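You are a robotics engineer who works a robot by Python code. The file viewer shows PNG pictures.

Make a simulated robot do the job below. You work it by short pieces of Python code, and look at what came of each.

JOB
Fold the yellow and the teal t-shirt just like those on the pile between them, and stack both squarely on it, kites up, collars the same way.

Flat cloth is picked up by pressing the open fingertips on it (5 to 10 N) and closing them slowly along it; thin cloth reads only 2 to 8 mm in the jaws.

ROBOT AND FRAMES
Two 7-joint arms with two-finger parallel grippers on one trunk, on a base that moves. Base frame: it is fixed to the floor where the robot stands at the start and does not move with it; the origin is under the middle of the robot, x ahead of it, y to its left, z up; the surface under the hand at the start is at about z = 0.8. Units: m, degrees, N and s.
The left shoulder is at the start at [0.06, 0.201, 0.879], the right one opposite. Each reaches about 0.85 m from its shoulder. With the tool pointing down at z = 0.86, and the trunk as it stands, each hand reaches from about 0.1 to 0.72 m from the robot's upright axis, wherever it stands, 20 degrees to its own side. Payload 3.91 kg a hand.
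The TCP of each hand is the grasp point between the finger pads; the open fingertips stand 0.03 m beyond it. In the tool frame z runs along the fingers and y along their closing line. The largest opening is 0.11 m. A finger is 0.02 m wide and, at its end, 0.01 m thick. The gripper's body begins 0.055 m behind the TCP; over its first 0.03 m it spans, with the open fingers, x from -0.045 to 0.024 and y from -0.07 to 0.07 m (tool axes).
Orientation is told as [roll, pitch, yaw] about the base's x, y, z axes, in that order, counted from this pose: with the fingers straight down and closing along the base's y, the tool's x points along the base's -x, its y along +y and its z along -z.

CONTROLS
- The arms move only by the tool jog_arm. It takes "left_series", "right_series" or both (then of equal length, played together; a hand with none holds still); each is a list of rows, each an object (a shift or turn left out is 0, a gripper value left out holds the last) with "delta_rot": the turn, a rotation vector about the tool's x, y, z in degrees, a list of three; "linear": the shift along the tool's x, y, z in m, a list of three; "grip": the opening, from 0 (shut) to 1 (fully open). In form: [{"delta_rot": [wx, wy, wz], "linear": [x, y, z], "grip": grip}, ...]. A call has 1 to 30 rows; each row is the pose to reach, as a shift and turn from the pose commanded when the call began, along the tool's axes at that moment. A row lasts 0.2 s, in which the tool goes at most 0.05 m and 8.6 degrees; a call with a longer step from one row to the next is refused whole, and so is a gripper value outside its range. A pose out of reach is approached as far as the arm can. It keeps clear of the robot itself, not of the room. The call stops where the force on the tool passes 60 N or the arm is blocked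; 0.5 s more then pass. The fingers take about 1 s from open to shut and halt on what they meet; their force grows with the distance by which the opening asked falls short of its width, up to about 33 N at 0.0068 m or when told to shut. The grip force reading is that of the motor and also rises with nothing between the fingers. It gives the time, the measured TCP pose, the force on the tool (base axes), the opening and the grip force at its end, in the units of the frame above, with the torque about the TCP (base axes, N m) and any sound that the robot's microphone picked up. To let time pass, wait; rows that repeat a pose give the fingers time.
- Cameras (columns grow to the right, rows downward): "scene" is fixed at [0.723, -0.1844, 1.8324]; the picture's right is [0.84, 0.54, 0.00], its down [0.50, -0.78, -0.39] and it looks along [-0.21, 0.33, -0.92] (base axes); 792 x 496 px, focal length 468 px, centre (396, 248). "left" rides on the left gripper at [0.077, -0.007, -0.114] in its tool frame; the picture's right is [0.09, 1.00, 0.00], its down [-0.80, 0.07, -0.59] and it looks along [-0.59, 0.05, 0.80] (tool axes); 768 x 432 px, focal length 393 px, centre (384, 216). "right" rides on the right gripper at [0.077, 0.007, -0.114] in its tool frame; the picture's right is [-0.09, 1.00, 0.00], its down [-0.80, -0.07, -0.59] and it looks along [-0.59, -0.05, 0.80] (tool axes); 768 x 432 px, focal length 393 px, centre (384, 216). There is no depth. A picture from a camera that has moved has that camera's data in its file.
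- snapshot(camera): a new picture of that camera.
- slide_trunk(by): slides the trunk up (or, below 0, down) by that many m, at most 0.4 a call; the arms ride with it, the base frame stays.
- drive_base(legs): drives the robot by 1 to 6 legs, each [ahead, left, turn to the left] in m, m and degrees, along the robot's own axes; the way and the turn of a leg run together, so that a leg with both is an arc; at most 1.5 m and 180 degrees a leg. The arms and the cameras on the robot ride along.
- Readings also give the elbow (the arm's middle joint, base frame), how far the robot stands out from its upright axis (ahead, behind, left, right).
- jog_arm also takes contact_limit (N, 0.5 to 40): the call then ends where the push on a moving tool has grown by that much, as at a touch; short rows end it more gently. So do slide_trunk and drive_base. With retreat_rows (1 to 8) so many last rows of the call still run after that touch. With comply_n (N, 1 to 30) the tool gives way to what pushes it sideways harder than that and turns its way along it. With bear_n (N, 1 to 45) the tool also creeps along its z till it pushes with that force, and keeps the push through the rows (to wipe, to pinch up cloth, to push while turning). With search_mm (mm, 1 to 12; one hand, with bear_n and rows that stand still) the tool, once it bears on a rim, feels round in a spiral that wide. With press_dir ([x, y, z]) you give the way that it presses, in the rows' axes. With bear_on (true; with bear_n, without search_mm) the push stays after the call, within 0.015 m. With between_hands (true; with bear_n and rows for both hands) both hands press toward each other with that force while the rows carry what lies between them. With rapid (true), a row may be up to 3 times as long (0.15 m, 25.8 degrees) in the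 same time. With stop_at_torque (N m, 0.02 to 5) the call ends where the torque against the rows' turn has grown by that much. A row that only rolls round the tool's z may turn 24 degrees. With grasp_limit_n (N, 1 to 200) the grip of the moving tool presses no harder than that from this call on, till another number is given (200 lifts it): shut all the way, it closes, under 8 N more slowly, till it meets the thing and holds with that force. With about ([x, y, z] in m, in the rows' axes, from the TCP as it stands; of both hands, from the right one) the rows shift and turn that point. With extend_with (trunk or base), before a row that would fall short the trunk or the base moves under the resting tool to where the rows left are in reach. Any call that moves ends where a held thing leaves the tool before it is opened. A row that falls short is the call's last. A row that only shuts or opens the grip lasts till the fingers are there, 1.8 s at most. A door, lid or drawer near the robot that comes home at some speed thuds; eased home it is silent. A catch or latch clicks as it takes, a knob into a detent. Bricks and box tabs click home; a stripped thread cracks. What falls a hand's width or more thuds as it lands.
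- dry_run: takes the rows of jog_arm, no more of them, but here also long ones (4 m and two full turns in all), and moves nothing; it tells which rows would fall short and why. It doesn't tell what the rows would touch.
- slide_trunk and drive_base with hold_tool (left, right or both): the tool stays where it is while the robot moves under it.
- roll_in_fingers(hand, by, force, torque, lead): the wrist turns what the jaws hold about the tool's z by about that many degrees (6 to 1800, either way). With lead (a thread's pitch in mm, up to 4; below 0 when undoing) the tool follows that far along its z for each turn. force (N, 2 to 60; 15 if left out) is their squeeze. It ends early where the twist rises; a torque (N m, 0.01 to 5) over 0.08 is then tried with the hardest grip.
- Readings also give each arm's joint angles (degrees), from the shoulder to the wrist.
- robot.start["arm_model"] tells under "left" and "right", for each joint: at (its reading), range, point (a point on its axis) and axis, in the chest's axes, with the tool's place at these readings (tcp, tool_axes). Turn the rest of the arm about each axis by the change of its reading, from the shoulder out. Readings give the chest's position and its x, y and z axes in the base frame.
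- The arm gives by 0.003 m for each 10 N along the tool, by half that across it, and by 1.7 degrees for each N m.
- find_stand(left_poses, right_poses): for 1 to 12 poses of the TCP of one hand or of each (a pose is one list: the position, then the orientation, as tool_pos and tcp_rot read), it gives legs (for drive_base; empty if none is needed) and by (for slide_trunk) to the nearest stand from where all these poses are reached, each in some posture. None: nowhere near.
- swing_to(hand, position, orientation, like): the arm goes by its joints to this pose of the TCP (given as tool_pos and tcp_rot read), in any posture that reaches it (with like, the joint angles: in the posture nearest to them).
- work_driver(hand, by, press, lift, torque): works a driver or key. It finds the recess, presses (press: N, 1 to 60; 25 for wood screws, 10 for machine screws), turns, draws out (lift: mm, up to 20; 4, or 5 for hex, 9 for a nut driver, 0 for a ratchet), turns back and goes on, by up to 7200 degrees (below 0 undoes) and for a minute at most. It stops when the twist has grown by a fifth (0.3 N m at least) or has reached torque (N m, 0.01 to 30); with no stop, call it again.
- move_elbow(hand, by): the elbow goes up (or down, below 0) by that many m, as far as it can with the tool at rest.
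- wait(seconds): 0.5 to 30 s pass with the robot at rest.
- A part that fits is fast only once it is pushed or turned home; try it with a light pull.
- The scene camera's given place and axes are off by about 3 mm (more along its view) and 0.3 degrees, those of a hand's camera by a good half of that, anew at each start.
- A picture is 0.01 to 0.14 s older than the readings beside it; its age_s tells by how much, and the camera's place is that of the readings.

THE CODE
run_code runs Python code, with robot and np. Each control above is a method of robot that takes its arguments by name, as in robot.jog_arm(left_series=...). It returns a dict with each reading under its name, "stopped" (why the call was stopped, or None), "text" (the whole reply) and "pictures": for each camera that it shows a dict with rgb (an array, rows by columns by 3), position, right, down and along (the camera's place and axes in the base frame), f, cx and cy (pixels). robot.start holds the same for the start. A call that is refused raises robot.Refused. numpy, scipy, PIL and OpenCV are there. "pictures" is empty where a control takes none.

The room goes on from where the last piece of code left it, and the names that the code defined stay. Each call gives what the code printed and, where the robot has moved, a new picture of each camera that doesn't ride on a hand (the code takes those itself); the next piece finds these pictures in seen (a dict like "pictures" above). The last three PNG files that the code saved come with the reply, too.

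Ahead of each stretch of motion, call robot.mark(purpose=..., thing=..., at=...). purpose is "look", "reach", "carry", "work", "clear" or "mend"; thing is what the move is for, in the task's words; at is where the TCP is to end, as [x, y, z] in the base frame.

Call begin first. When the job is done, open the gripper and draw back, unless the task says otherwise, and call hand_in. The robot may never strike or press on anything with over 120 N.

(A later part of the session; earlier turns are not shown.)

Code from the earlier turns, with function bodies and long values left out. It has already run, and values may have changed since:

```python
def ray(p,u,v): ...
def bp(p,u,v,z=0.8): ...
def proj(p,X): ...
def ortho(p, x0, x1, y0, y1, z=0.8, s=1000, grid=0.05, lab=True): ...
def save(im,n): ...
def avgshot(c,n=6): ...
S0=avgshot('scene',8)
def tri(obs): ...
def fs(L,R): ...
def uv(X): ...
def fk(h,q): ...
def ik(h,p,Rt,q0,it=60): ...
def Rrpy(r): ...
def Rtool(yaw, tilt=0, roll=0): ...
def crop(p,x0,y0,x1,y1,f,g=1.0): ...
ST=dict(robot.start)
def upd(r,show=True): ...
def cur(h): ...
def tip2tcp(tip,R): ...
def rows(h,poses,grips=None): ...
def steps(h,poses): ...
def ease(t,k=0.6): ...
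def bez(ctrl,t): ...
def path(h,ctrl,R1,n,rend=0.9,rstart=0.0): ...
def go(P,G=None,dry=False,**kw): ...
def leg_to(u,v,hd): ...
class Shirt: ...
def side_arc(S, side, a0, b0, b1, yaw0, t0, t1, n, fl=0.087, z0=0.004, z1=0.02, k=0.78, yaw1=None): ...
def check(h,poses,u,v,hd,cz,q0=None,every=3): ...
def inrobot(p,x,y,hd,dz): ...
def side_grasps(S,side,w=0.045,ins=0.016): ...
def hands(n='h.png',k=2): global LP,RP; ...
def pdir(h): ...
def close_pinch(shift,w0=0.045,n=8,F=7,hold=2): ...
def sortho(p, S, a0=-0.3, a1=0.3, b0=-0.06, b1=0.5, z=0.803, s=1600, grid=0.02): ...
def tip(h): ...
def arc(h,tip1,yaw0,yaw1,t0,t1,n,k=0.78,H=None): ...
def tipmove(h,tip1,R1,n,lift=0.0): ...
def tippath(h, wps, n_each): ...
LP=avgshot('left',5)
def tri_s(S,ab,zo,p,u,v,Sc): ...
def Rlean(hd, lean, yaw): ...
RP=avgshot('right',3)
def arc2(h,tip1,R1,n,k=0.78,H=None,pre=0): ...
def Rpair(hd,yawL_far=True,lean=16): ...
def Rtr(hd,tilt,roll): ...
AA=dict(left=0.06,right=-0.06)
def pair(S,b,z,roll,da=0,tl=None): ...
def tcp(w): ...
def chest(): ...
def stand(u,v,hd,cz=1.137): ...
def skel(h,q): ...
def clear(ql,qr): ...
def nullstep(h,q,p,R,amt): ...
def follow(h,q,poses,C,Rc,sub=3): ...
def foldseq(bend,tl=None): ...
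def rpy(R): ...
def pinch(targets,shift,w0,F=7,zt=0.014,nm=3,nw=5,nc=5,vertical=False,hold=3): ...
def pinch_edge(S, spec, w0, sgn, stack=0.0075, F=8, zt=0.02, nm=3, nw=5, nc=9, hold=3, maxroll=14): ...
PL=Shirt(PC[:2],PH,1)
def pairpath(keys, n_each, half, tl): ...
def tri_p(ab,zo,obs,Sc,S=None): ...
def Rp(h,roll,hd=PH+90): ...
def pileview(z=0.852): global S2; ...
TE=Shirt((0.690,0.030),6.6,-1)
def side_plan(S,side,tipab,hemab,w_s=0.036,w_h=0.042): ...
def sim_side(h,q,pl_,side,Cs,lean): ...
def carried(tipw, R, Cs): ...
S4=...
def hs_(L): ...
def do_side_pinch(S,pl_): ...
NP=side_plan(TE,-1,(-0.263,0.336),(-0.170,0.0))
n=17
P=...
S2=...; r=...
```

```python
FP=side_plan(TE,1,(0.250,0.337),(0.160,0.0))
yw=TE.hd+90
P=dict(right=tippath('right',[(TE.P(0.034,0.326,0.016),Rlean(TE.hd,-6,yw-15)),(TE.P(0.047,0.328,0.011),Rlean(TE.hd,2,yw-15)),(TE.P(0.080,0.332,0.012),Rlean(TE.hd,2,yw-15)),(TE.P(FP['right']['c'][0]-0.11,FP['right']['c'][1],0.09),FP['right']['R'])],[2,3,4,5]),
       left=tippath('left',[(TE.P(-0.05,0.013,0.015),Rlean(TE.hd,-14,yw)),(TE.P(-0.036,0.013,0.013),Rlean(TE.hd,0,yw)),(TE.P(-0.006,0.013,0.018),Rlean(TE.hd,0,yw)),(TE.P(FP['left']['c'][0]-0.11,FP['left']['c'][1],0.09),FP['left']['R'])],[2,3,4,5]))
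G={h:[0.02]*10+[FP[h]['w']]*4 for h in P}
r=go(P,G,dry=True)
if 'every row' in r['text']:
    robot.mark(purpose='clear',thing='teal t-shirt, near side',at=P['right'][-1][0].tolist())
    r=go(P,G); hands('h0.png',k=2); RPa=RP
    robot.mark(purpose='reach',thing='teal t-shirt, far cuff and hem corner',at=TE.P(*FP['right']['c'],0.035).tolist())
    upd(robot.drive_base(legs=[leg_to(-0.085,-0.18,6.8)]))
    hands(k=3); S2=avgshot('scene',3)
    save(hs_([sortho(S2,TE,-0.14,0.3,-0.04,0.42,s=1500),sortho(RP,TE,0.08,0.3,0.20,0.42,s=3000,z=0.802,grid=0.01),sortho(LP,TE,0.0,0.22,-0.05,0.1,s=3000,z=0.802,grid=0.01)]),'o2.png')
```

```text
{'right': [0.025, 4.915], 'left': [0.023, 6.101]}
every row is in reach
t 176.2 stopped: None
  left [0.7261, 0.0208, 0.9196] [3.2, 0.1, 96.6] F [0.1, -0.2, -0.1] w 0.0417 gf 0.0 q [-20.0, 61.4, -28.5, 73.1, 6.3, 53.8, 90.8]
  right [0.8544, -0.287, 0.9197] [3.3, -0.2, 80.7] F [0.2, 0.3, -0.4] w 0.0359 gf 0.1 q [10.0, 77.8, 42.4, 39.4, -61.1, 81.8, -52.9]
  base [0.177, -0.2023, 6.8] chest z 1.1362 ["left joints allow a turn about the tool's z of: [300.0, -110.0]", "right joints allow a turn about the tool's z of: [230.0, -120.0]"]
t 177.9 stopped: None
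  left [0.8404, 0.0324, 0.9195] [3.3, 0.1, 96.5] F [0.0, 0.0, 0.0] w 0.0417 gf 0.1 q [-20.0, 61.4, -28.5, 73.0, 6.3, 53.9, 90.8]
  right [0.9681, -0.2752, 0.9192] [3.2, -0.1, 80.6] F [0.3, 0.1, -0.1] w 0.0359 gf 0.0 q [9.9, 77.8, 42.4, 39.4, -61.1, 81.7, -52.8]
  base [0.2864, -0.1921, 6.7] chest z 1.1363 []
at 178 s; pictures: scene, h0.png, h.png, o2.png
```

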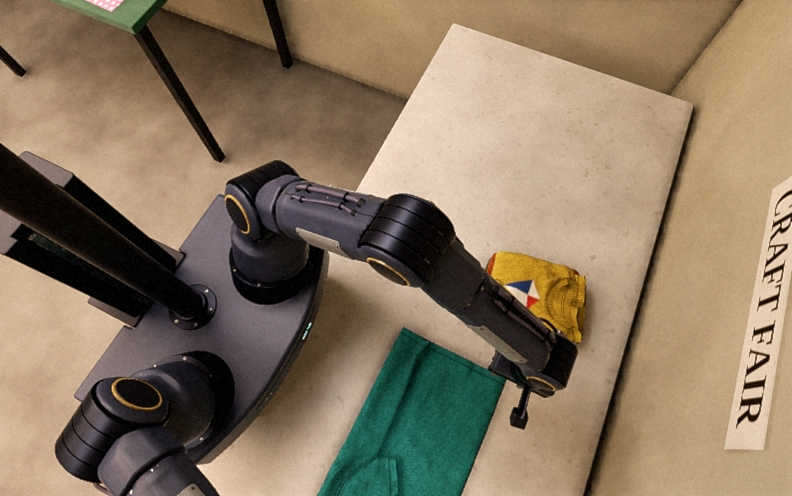

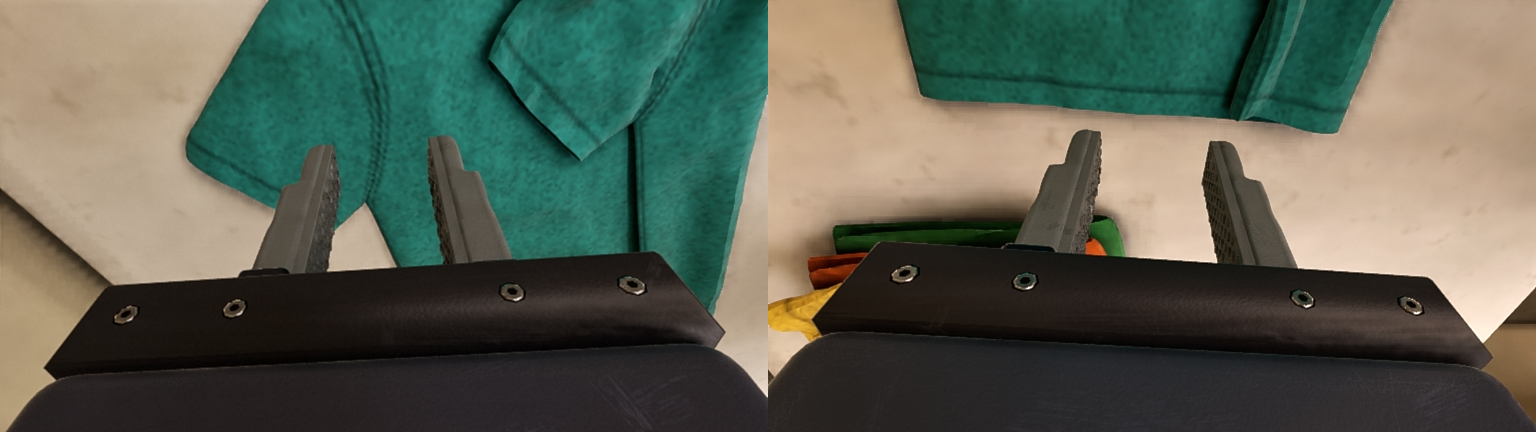

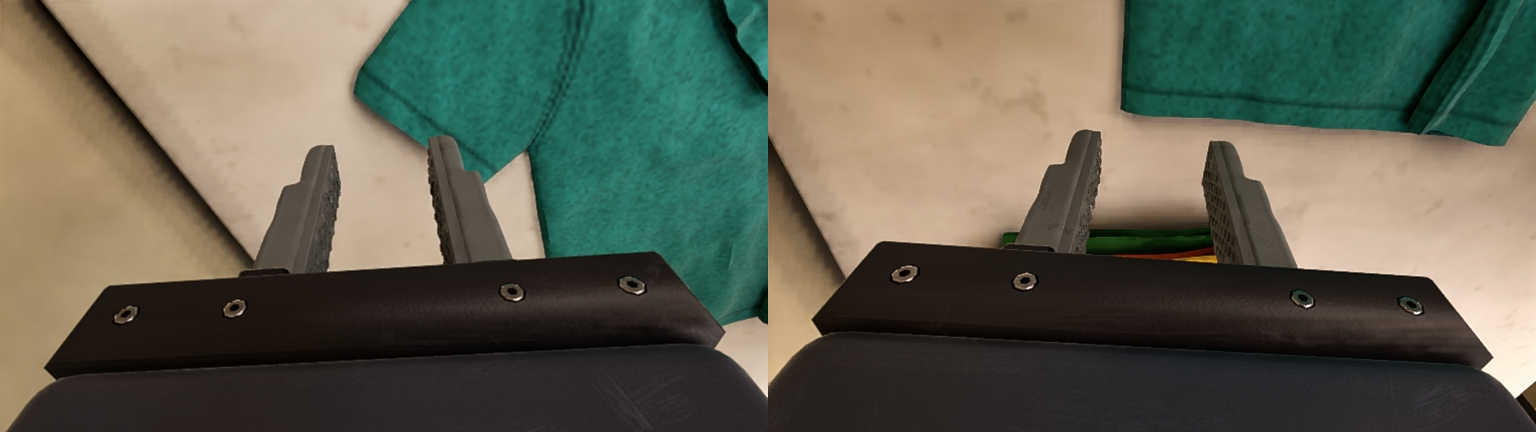

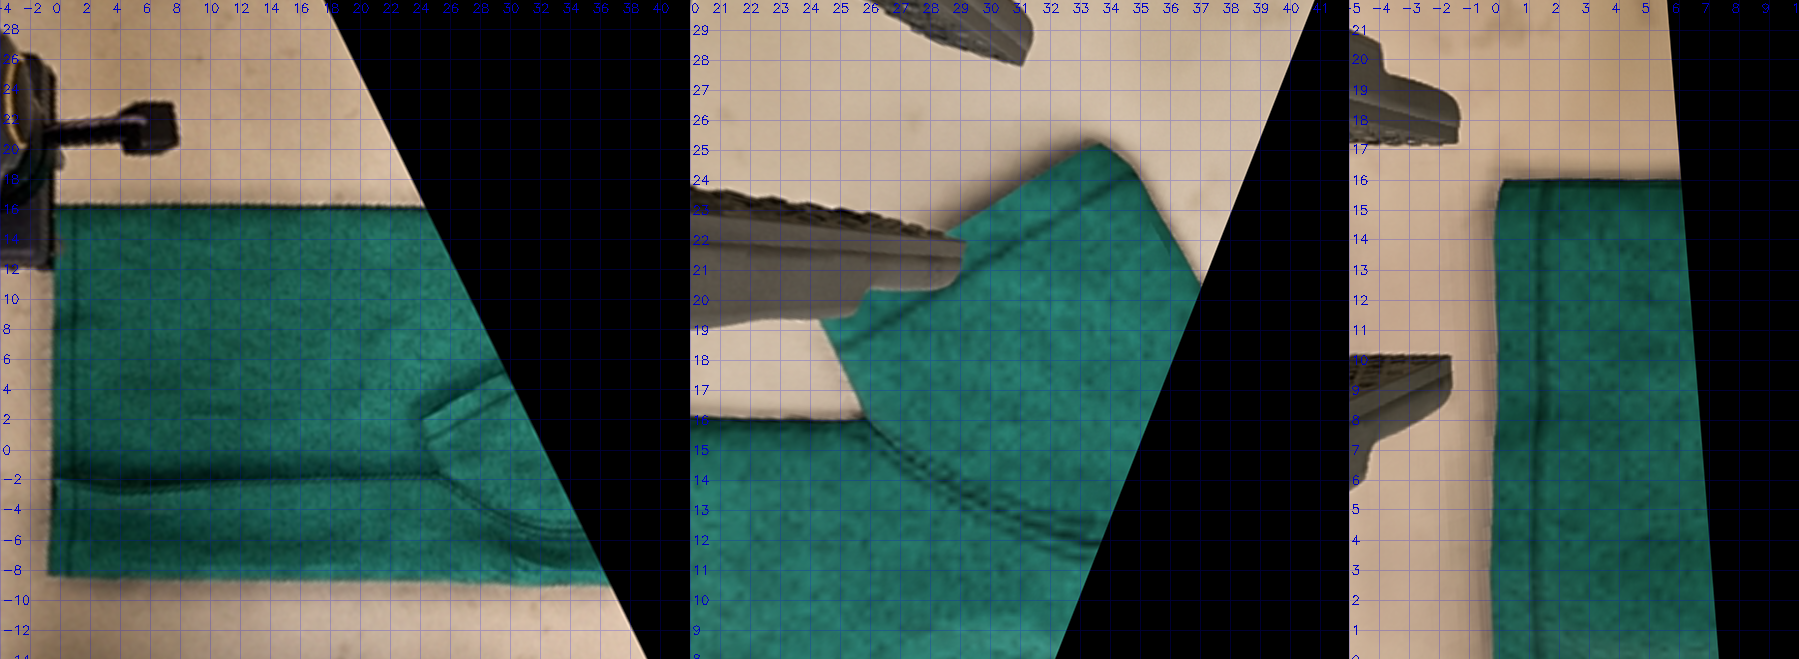

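```python
FP=side_plan(TE,1,(0.252,0.338),(0.160,0.001))
do_side_pinch(TE,FP); hands(k=2); S2=avgshot('scene',3); save(sortho(S2,TE),'o.png')
```

```text
t 179.4 stopped: None
  left [0.8356, 0.0319, 0.8462] [3.2, 0.1, 96.5] F [0.2, -0.2, 0.4] w 0.0417 gf 0.0 q [-16.6, 69.1, -26.9, 72.4, 7.6, 46.2, 90.0]
  right [0.9646, -0.2749, 0.8457] [3.2, -0.1, 80.6] F [0.3, 0.4, -0.2] w 0.0359 gf 0.1 q [11.2, 84.4, 39.4, 38.1, -61.9, 75.1, -53.3]
  base [0.2865, -0.1921, 6.7] chest z 1.1363 ["left joints allow a turn about the tool's z of: [300.0, -110.0]", "right joints allow a turn about the tool's z of: [230.0, -120.0]"]
t 182.4 stopped: None
  left [0.8177, 0.0292, 0.8321] [2.9, 0.0, 96.5] F [2.2, -0.3, 8.1] w 0.0032 gf 32.5 q [-17.0, 69.1, -26.8, 76.9, 8.0, 41.6, 89.8]
  right [0.95, -0.2719, 0.8321] [2.8, -0.2, 80.8] F [1.4, 1.3, 5.4] w 0.0027 gf 33.4 q [12.7, 83.4, 38.1, 44.1, -62.3, 71.4, -50.1]
  base [0.2865, -0.1921, 6.7] chest z 1.1364 ["left joints allow a turn about the tool's z of: [300.0, -110.0]", "right joints allow a turn about the tool's z of: [230.0, -120.0]"]
{'left': (array([0.125, 0.015]), np.float64(0.8021)), 'right': (array([0.222, 0.329]), np.float64(0.8021))}
at 182 s; pictures: scene, h.png, o.png
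```

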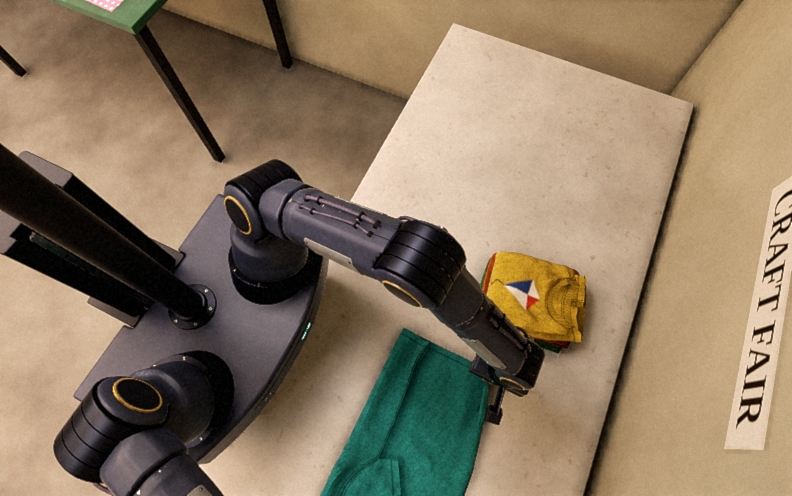

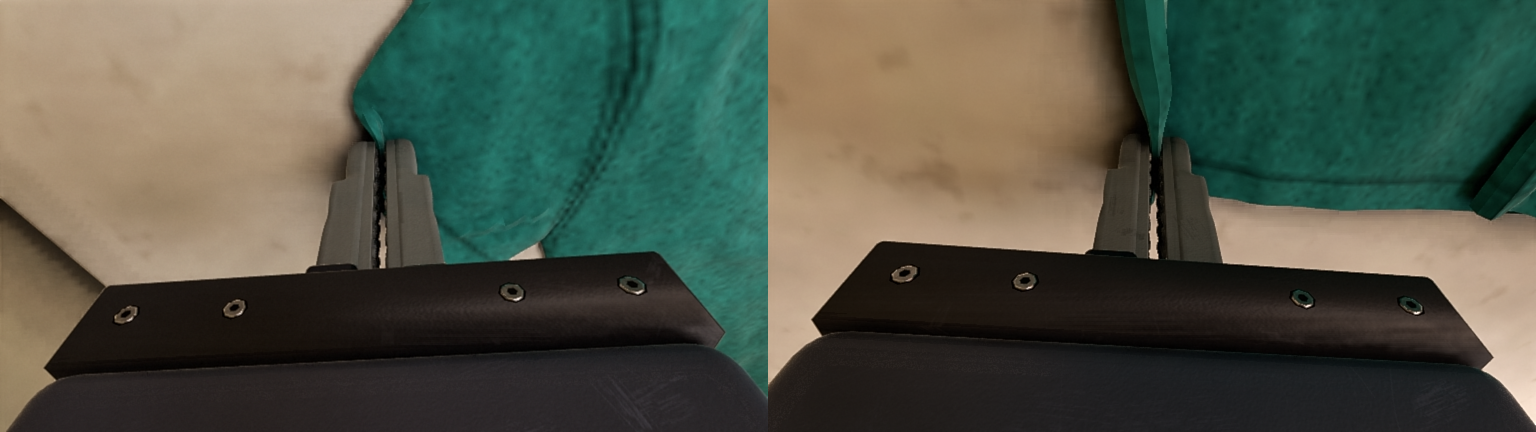

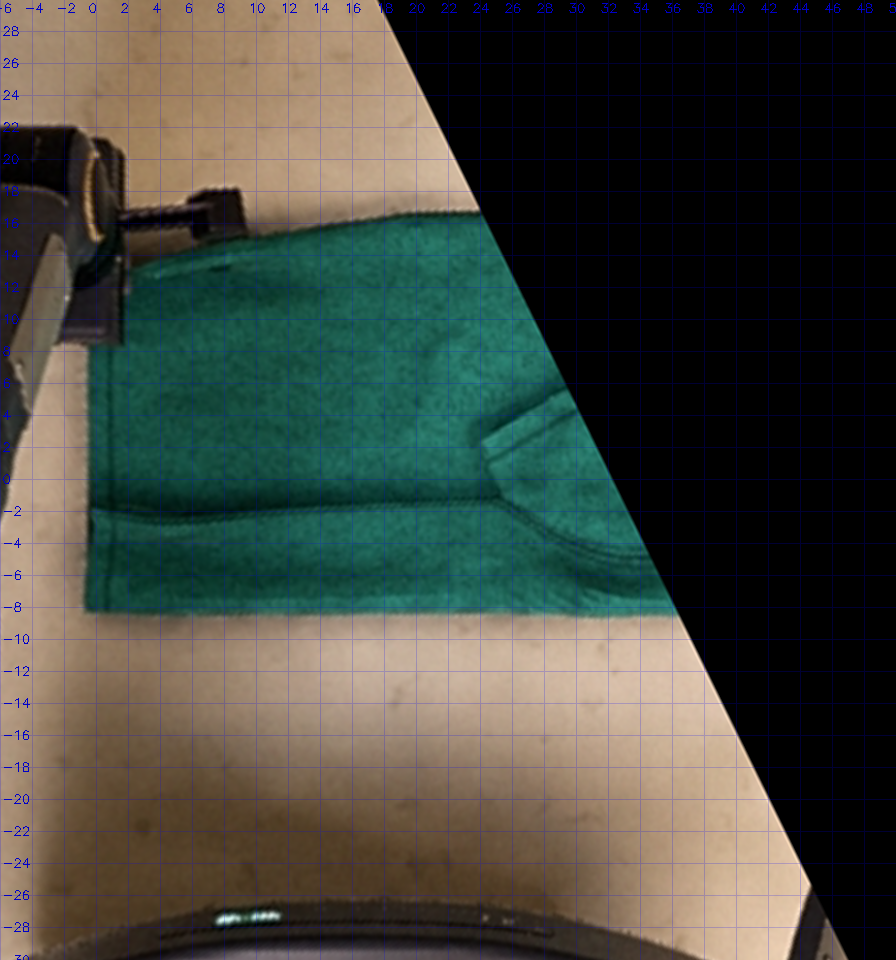

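```python
n=17
P=dict(right=arc2('right',TE.P(-0.043,0.329,0.023),Rlean(TE.hd,20,yw+15),n,k=0.72),
       left=arc2('left',TE.P(0.045,0.014,0.015),Rlean(TE.hd,22,yw),n,k=0.78))
r=go(P,dry=True)
if 'every row' in r['text']:
    robot.mark(purpose='work',thing='teal t-shirt, fold far side in',at=P['right'][-1][0].tolist())
    r=go(P); hands(k=2); S2=avgshot('scene',3); save(sortho(S2,TE),'o.png')
```

```text
{'right': [0.029, 2.886], 'left': [0.01, 1.881]}
every row is in reach
t 186.2 stopped: None
  left [0.7235, 0.0194, 0.8401] [-21.6, -0.1, 96.6] F [0.2, 0.1, 0.6] w 0.0031 gf 32.7 q [-22.5, 58.6, -24.9, 117.7, 8.8, -12.3, 89.4]
  right [0.6733, -0.3032, 0.8487] [-19.3, 5.3, 110.7] F [0.2, 0.4, 0.0] w 0.0026 gf 33.2 q [24.9, 58.2, 28.6, 133.5, -128.7, 50.8, 9.2]
  base [0.2865, -0.1921, 6.7] chest z 1.136 ["left joints allow a turn about the tool's z of: [360.0, -210.0]", "right joints allow a turn about the tool's z of: [220.0, -240.0]"]
at 186 s; pictures: scene, h.png, o.png
```

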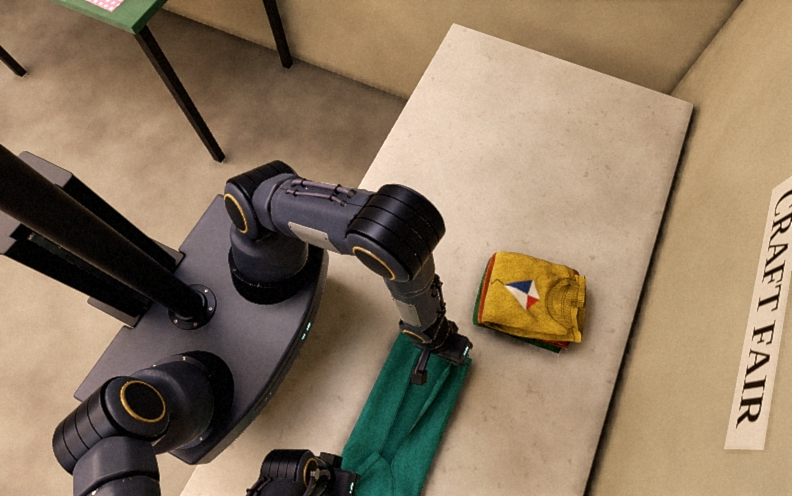

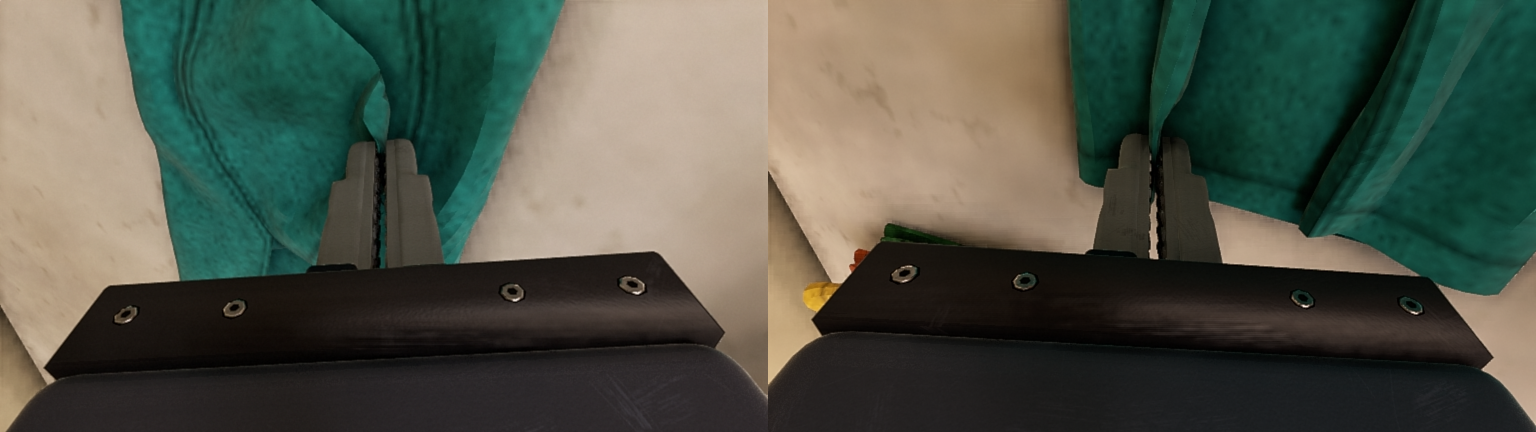

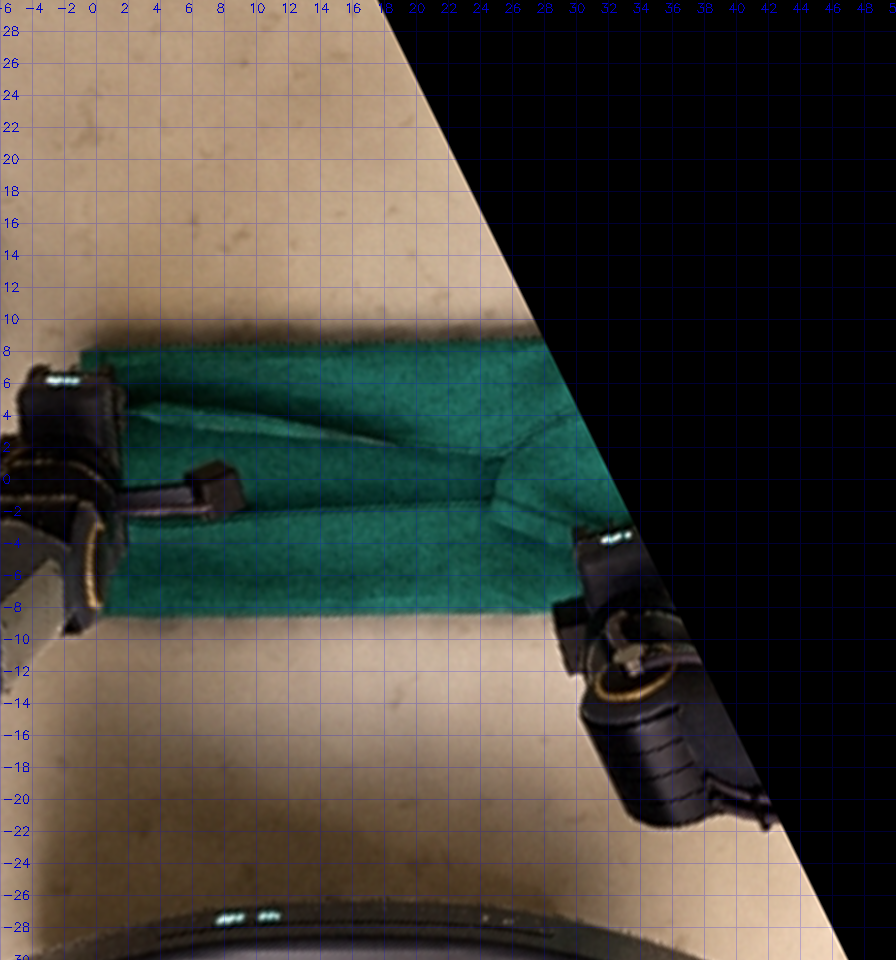

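```python
TL=dict(left=15,right=-15); AA=dict(left=-0.06,right=0.06)
P=dict(right=tippath('right',[(TE.P(-0.045,0.329,0.021),Rlean(TE.hd,9,yw+15)),(TE.P(-0.056,0.331,0.017),Rlean(TE.hd,-2,yw+15)),(TE.P(-0.088,0.335,0.019),Rlean(TE.hd,-2,yw+15)),(TE.P(-0.085,0.33,0.06),Rlean(TE.hd,-2,yw+5)),(TE.P(-0.015,0.29,0.14),Rtr(TE.hd+12,-15,0))],[2,3,4,3,12]),
       left=tippath('left',[(TE.P(0.043,0.014,0.015),Rlean(TE.hd,11,yw)),(TE.P(0.029,0.014,0.013),Rlean(TE.hd,0,yw)),(TE.P(0.002,0.014,0.019),Rlean(TE.hd,0,yw)),(TE.P(-0.012,0.012,0.06),Rlean(TE.hd,0,yw-8)),(TE.P(-0.05,0.012,0.125),Rtr(TE.hd+8,10,-3))],[2,3,4,3,12]))
G={h:[0.02]*11+[0.045]*13 for h in P}
r=go(P,G,dry=True)
if 'every row' in r['text']:
    robot.mark(purpose='clear',thing='teal t-shirt, far side',at=P['right'][-1][0].tolist())
    r=go(P,G); hands(k=3); S2=avgshot('scene',4)
    save(np.vstack([sortho(p_,TE,-0.12,0.12,-0.04,0.48,s=2400,z=0.805,grid=0.01) for p_ in (RP,LP,S2)]),'o2.png')
```

```text
{'right': [0.018, 6.991], 'left': [0.018, 6.197]}
every row is in reach
t 191.5 stopped: None
  left [0.6358, 0.0138, 0.9544] [-3.1, -10.0, 15.3] F [0.0, -0.4, 0.0] w 0.0451 gf 0.0 q [-30.2, 30.4, -25.4, 130.8, -28.1, 15.1, 42.0]
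  right [0.716, -0.2572, 0.9697] [0.0, 15.0, 18.8] F [0.1, 0.1, -0.4] w 0.0445 gf 0.0 q [5.7, 46.4, 27.3, 100.1, -39.6, 67.3, 33.8]
  base [0.2865, -0.1921, 6.7] chest z 1.1359 ["left joints allow a turn about the tool's z of: [250.0, -220.0]", "right joints allow a turn about the tool's z of: [220.0, -230.0]"]
at 191 s; pictures: scene, h.png, o2.png
```

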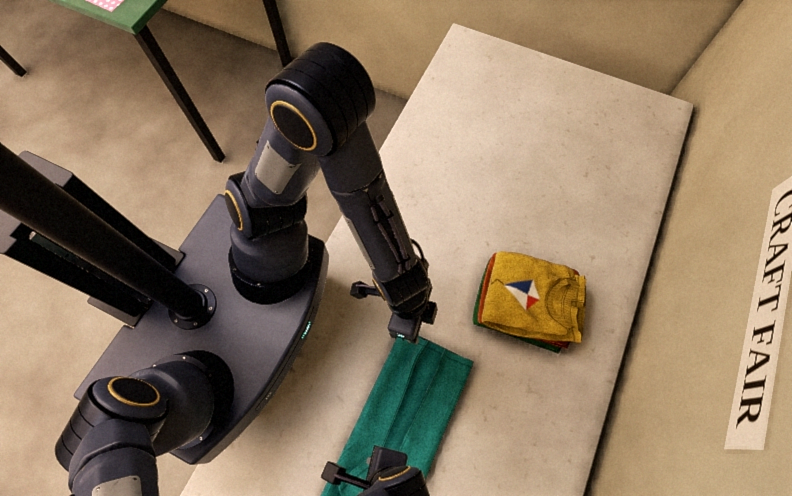

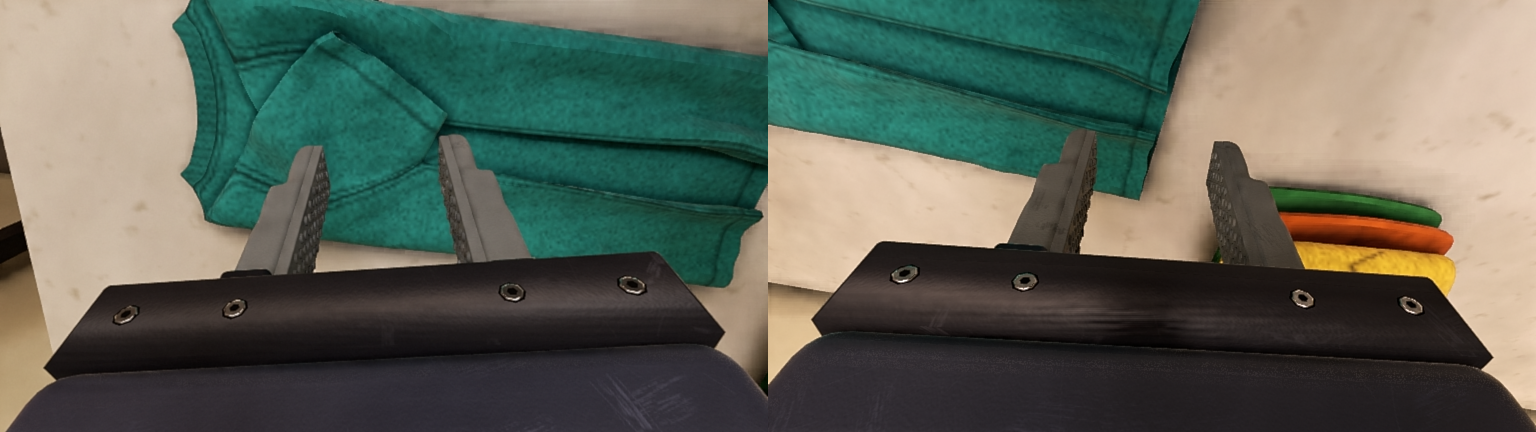

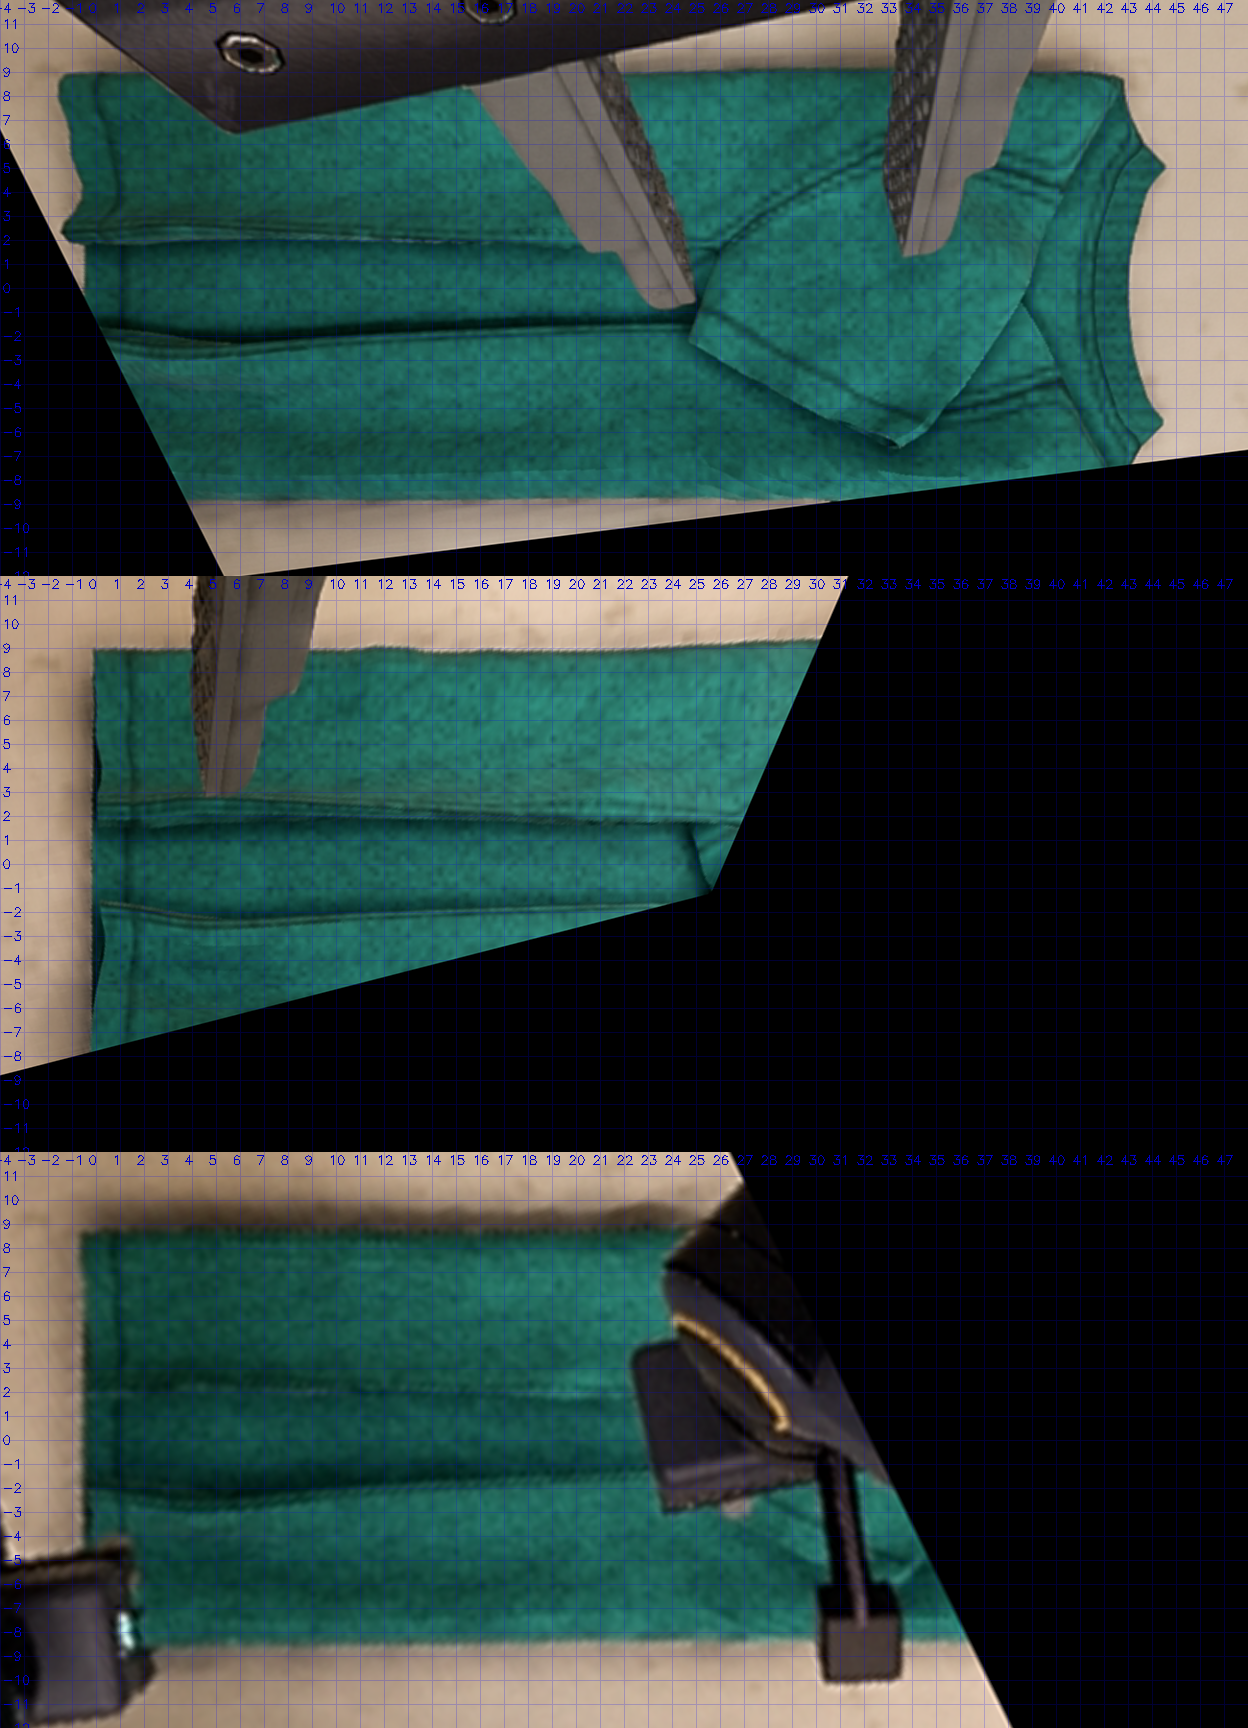

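```python
TS=Shirt(TE.P(0,-0.001)[:2],6.6,-1)
C,Rc=chest()
def pairT(b,z,ro,aa=0.063): return {h:(TS.P(np.sign(AA[h])*aa,b,z),Rtr(TS.hd,TL[h],-ro)) for h in AA}   # ro>0: fingers point toward +b
seq=[pairT(*x) for x in [(0.0145,0.03,5),(0.034,0.005,5),(0.08,0.09,2),(0.2,0.14,-5),(0.32,0.09,-12),(0.37,0.022,-16),(0.42,0.022,0),(0.42,0.02,-7),(0.39,0.008,-14),(0.33,0.135,-2)]]
qr=follow('right',np.array(ST['right_joint angles'],float),[tcp(s['right']) for s in seq],C,Rc,4)
wl=(TS.P(-0.063,0.012,0.10),Rtr(TS.hd,15,-5)); p,R=tcp(wl)
for name,qi in dict(now=ST['left_joint angles'],out=[9,35,19,134,-96,26,94],out2=[25,40,35,130,-90,40,90]).items():
    qT,e=ik('left',Rc.T@(p-C),Rc.T@R,qi); ql=follow('left',qT,[tcp(s['left']) for s in seq],C,Rc,4)
    print(name,qT.round(0),'elbow',fk('left',qT)[2][3].round(2),'err',round(max(ql[1]),3),round(max(qr[1]),3),[round(clear(a,b),2) for a,b in zip(ql[0],qr[0])],ql[0][-2].round(0))
    if name=='out':
        qSw=qT; q0=np.array(ST['left_joint angles'],float)
        for t in np.linspace(0,1,6):
            q=q0+(qT-q0)*t; P_,Rm,pts,_=fk('left',q); X=C+Rc@(P_+0.03*Rm[:,2]); print('   ',TS.ab(X),X[2].round(3))
```

```text
now [-30.  35. -30. 136. -34.  -2.  39.] elbow [0.23 0.2  0.29] err 0.0 0.0 [np.float64(0.18), np.float64(0.18), np.float64(0.2), np.float64(0.19), np.float64(0.14), np.float64(0.12), np.float64(0.12), np.float64(0.11), np.float64(0.11), np.float64(0.15)] [-72.  89. -22.  67.  -6.  49.  67.]
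out [ 12.  33.  17. 136. -97.  24.  93.] elbow [0.24 0.33 0.25] err 0.0 0.0 [np.float64(0.19), np.float64(0.2), np.float64(0.2), np.float64(0.19), np.float64(0.16), np.float64(0.17), np.float64(0.17), np.float64(0.17), np.float64(0.17), np.float64(0.16)] [-43.  91.  28.  67. -70.  70.  97.]
    [-0.057  0.014] 0.926
    [-0.071  0.01 ] 0.913
    [-0.079  0.007] 0.903
    [-0.081  0.006] 0.898
    [-0.075  0.007] 0.896
    [-0.063  0.012] 0.9
out2 [ 28.  37.  35. 136. -98.  35.  91.] elbow [0.24 0.38 0.22] err 0.0 0.0 [np.float64(0.19), np.float64(0.2), np.float64(0.2), np.float64(0.19), np.float64(0.16), np.float64(0.18), np.float64(0.18), np.float64(0.17), np.float64(0.18), np.float64(0.16)] [-38.  94.  37.  67. -79.  76.  98.]
at 191 s; pictures: none, as the robot has not moved
```

```python
wT=pairT(0.0145,0.028,5)
robot.mark(purpose='reach',thing='teal t-shirt, hem corners',at=tcp(wT['left'])[0].tolist())
upd(robot.swing_to(hand='left',position=p.round(4).tolist(),orientation=rpy(R),like=qSw.round(1).tolist()))
PA=dict(right=tippath('right',[(TS.P(0.04,0.16,0.115),Rtr(TS.hd+5,-15,-2)),(TS.P(0.065,0.04,0.065),Rtr(TS.hd,-15,-5)),wT['right']],[4,4,4]),
        left=tipmove('left',*wT['left'],12))
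P={h:PA[h][1::2]+[tcp(s[h]) for s in seq[1:]] for h in AA}
r=go(P,dry=True)
if 'every row' in r['text']:
    r=go(PA); hands(k=2)
    save(hs_([sortho(p_,TS,-0.11,0.11,-0.06,0.10,z=0.804,s=3500,grid=0.01) for p_ in (LP,RP)]),'o2.png')
```

```text
t 193.5 stopped: None
  left [0.6207, 0.014, 0.9293] [-5.2, -15.0, 8.1] F [-0.1, 0.1, 0.6] w 0.0451 gf 0.0 q [11.9, 32.3, 17.9, 137.3, -98.6, 24.8, 96.2]
  right [0.7157, -0.2569, 0.9695] [0.0, 15.2, 18.8] F [0.2, 0.0, -0.4] w 0.0445 gf 0.2 q [5.7, 46.4, 27.3, 100.1, -39.6, 67.3, 33.8]
  base [0.2865, -0.1921, 6.7] chest z 1.1361 []
{'left': [0.144, 16.0], 'right': [0.144, 16.0]}
every row is in reach
t 197.1 stopped: None
  left [0.6208, 0.011, 0.8568] [-5.3, -14.8, 7.7] F [0.1, -0.2, 0.6] w 0.0451 gf 0.0 q [19.6, 50.1, 19.6, 134.7, -126.3, 33.9, 115.7]
  right [0.7624, 0.0271, 0.8574] [-5.0, 14.9, 5.1] F [0.0, 0.3, 0.1] w 0.0445 gf 0.1 q [-27.3, 93.6, 22.1, 35.3, -34.7, 82.0, 49.2]
  base [0.2865, -0.1921, 6.7] chest z 1.1357 ["left joints allow a turn about the tool's z of: [330.0, -110.0]", "right joints allow a turn about the tool's z of: [130.0, -220.0]"]
at 197 s; pictures: scene, h.png, o2.png
```

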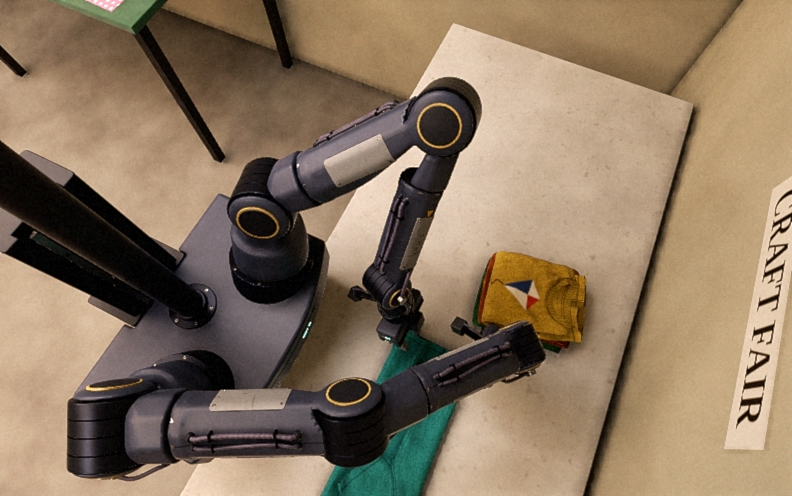

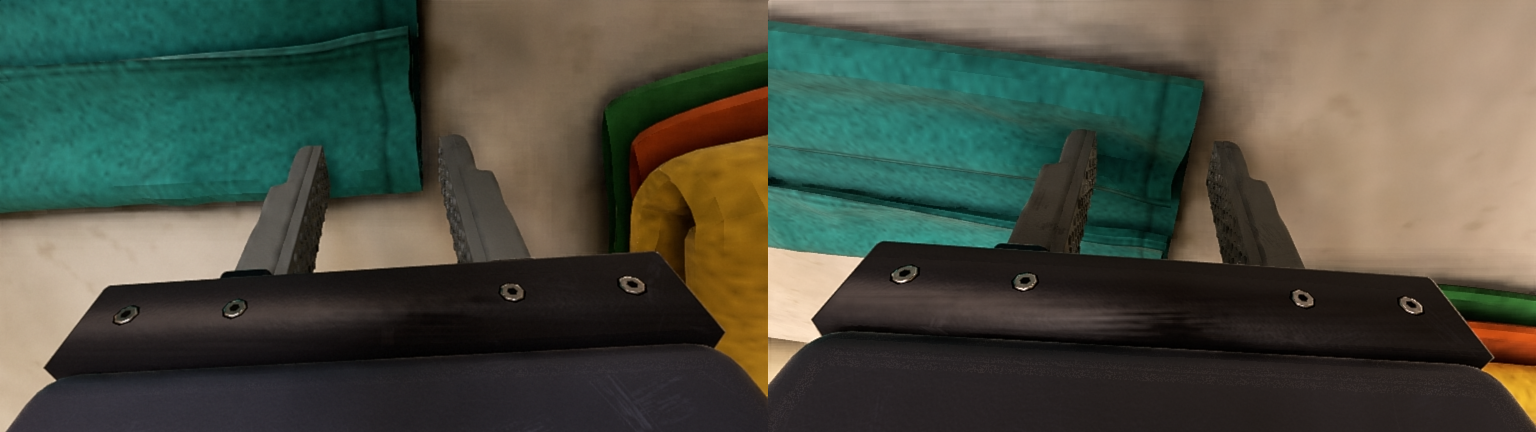

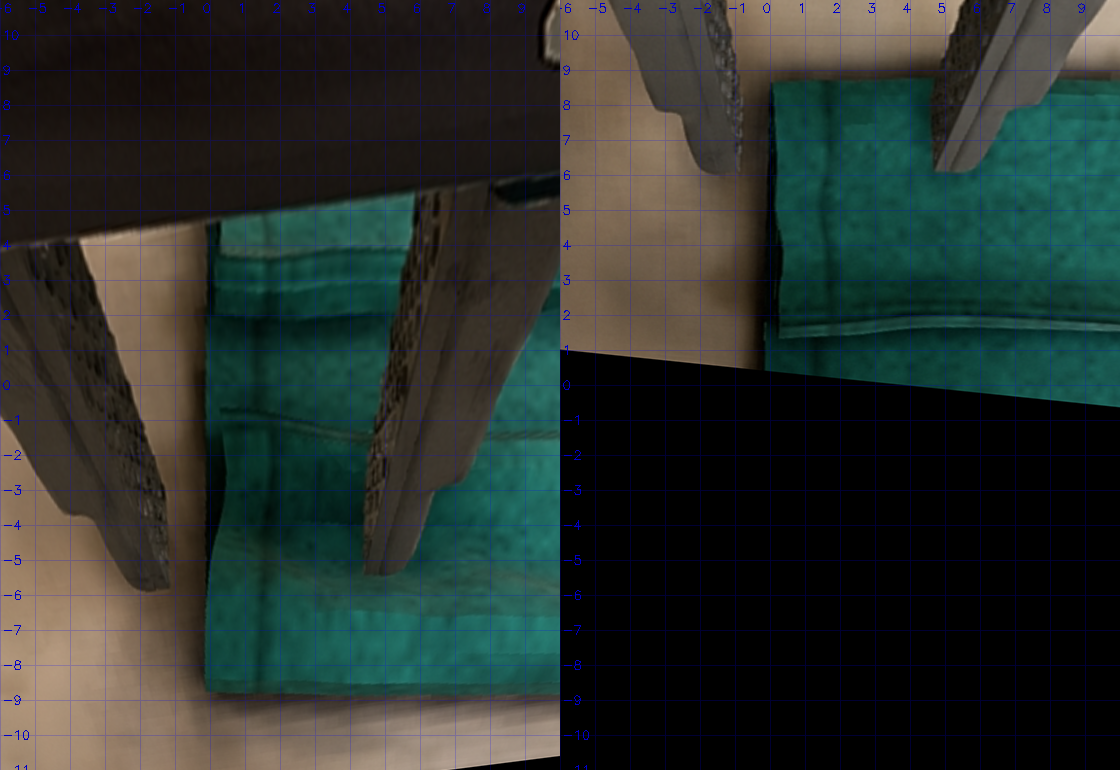

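```python
r=pinch_edge(TS,dict(left=(-0.066,-0.005,15),right=(0.066,-0.005,-15)),0.045,-1,stack=0.0042,F=7,zt=0.017,nm=2,nw=4,nc=7,maxroll=11)
print({h:(TS.ab(tip(h)),tip(h)[2].round(4)) for h in AA}); hands('h0.png',k=2)
if min(ST[h+'_grip_width'] for h in AA)>0.003:
    n=21; b0={h:TS.ab(tip(h)) for h in AA}
    P={h:arc2(h,TS.P(b0[h][0],0.406-b0[h][1],0.023),Rtr(TS.hd,TL[h],16),n,k=0.76,pre=1) for h in AA}
    G={h:[0]*(n+1) for h in P}
    r=go(P,G,dry=True)
    if 'every row' in r['text']:
        robot.mark(purpose='work',thing='teal t-shirt, fold hem up to the shoulders',at=P['right'][-1][0].tolist())
        r=go(P,G); hands(k=3)
        save(hs_([sortho(p_,TS,-0.12,0.12,0.18,0.48,z=0.806,s=3000,grid=0.01) for p_ in (LP,RP)]),'o2.png')
```

```text
{'left': [0.006, 2.099], 'right': [0.006, 2.099]}
every row is in reach
t 200.5 stopped: None
  left [0.6241, -0.0104, 0.8338] [-11.5, -14.9, 9.6] F [0.1, 1.3, 5.6] w 0.007 gf 11.1 q [25.2, 57.3, 23.1, 132.7, -135.3, 34.7, 120.6]
  right [0.7636, 0.0076, 0.8336] [-11.3, 14.8, 3.7] F [0.2, 3.1, 6.1] w 0.0077 gf 7.5 q [-27.9, 96.9, 18.9, 32.5, -35.9, 84.8, 49.3]
  base [0.2865, -0.1921, 6.7] chest z 1.1358 ["left joints allow a turn about the tool's z of: [330.0, -110.0]", "right joints allow a turn about the tool's z of: [130.0, -220.0]"]
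{'left': (array([-0.062,  0.039]), np.float64(0.8054)), 'right': (array([0.063, 0.037]), np.float64(0.8052))}
{'left': [0.029, 1.658], 'right': [0.03, 1.647]}
every row is in reach
t 206.1 stopped: None
  left [0.664, -0.3499, 0.847] [16.6, -14.3, 2.6] F [0.2, -0.2, 1.6] w 0.0066 gf 10.6 q [-41.2, 88.4, 28.3, 72.3, -70.7, 71.4, 98.5]
  right [0.8037, -0.3368, 0.8484] [16.4, 14.4, 10.9] F [-0.2, 0.0, 0.5] w 0.0068 gf 5.3 q [24.8, 62.7, 23.9, 80.3, -33.0, 59.1, 12.0]
  base [0.2865, -0.1921, 6.7] chest z 1.1367 ["left joints allow a turn about the tool's z of: [270.0, -80.0]", "right joints allow a turn about the tool's z of: [210.0, -200.0]"]
at 206 s; pictures: scene, h0.png, h.png, o2.png
```

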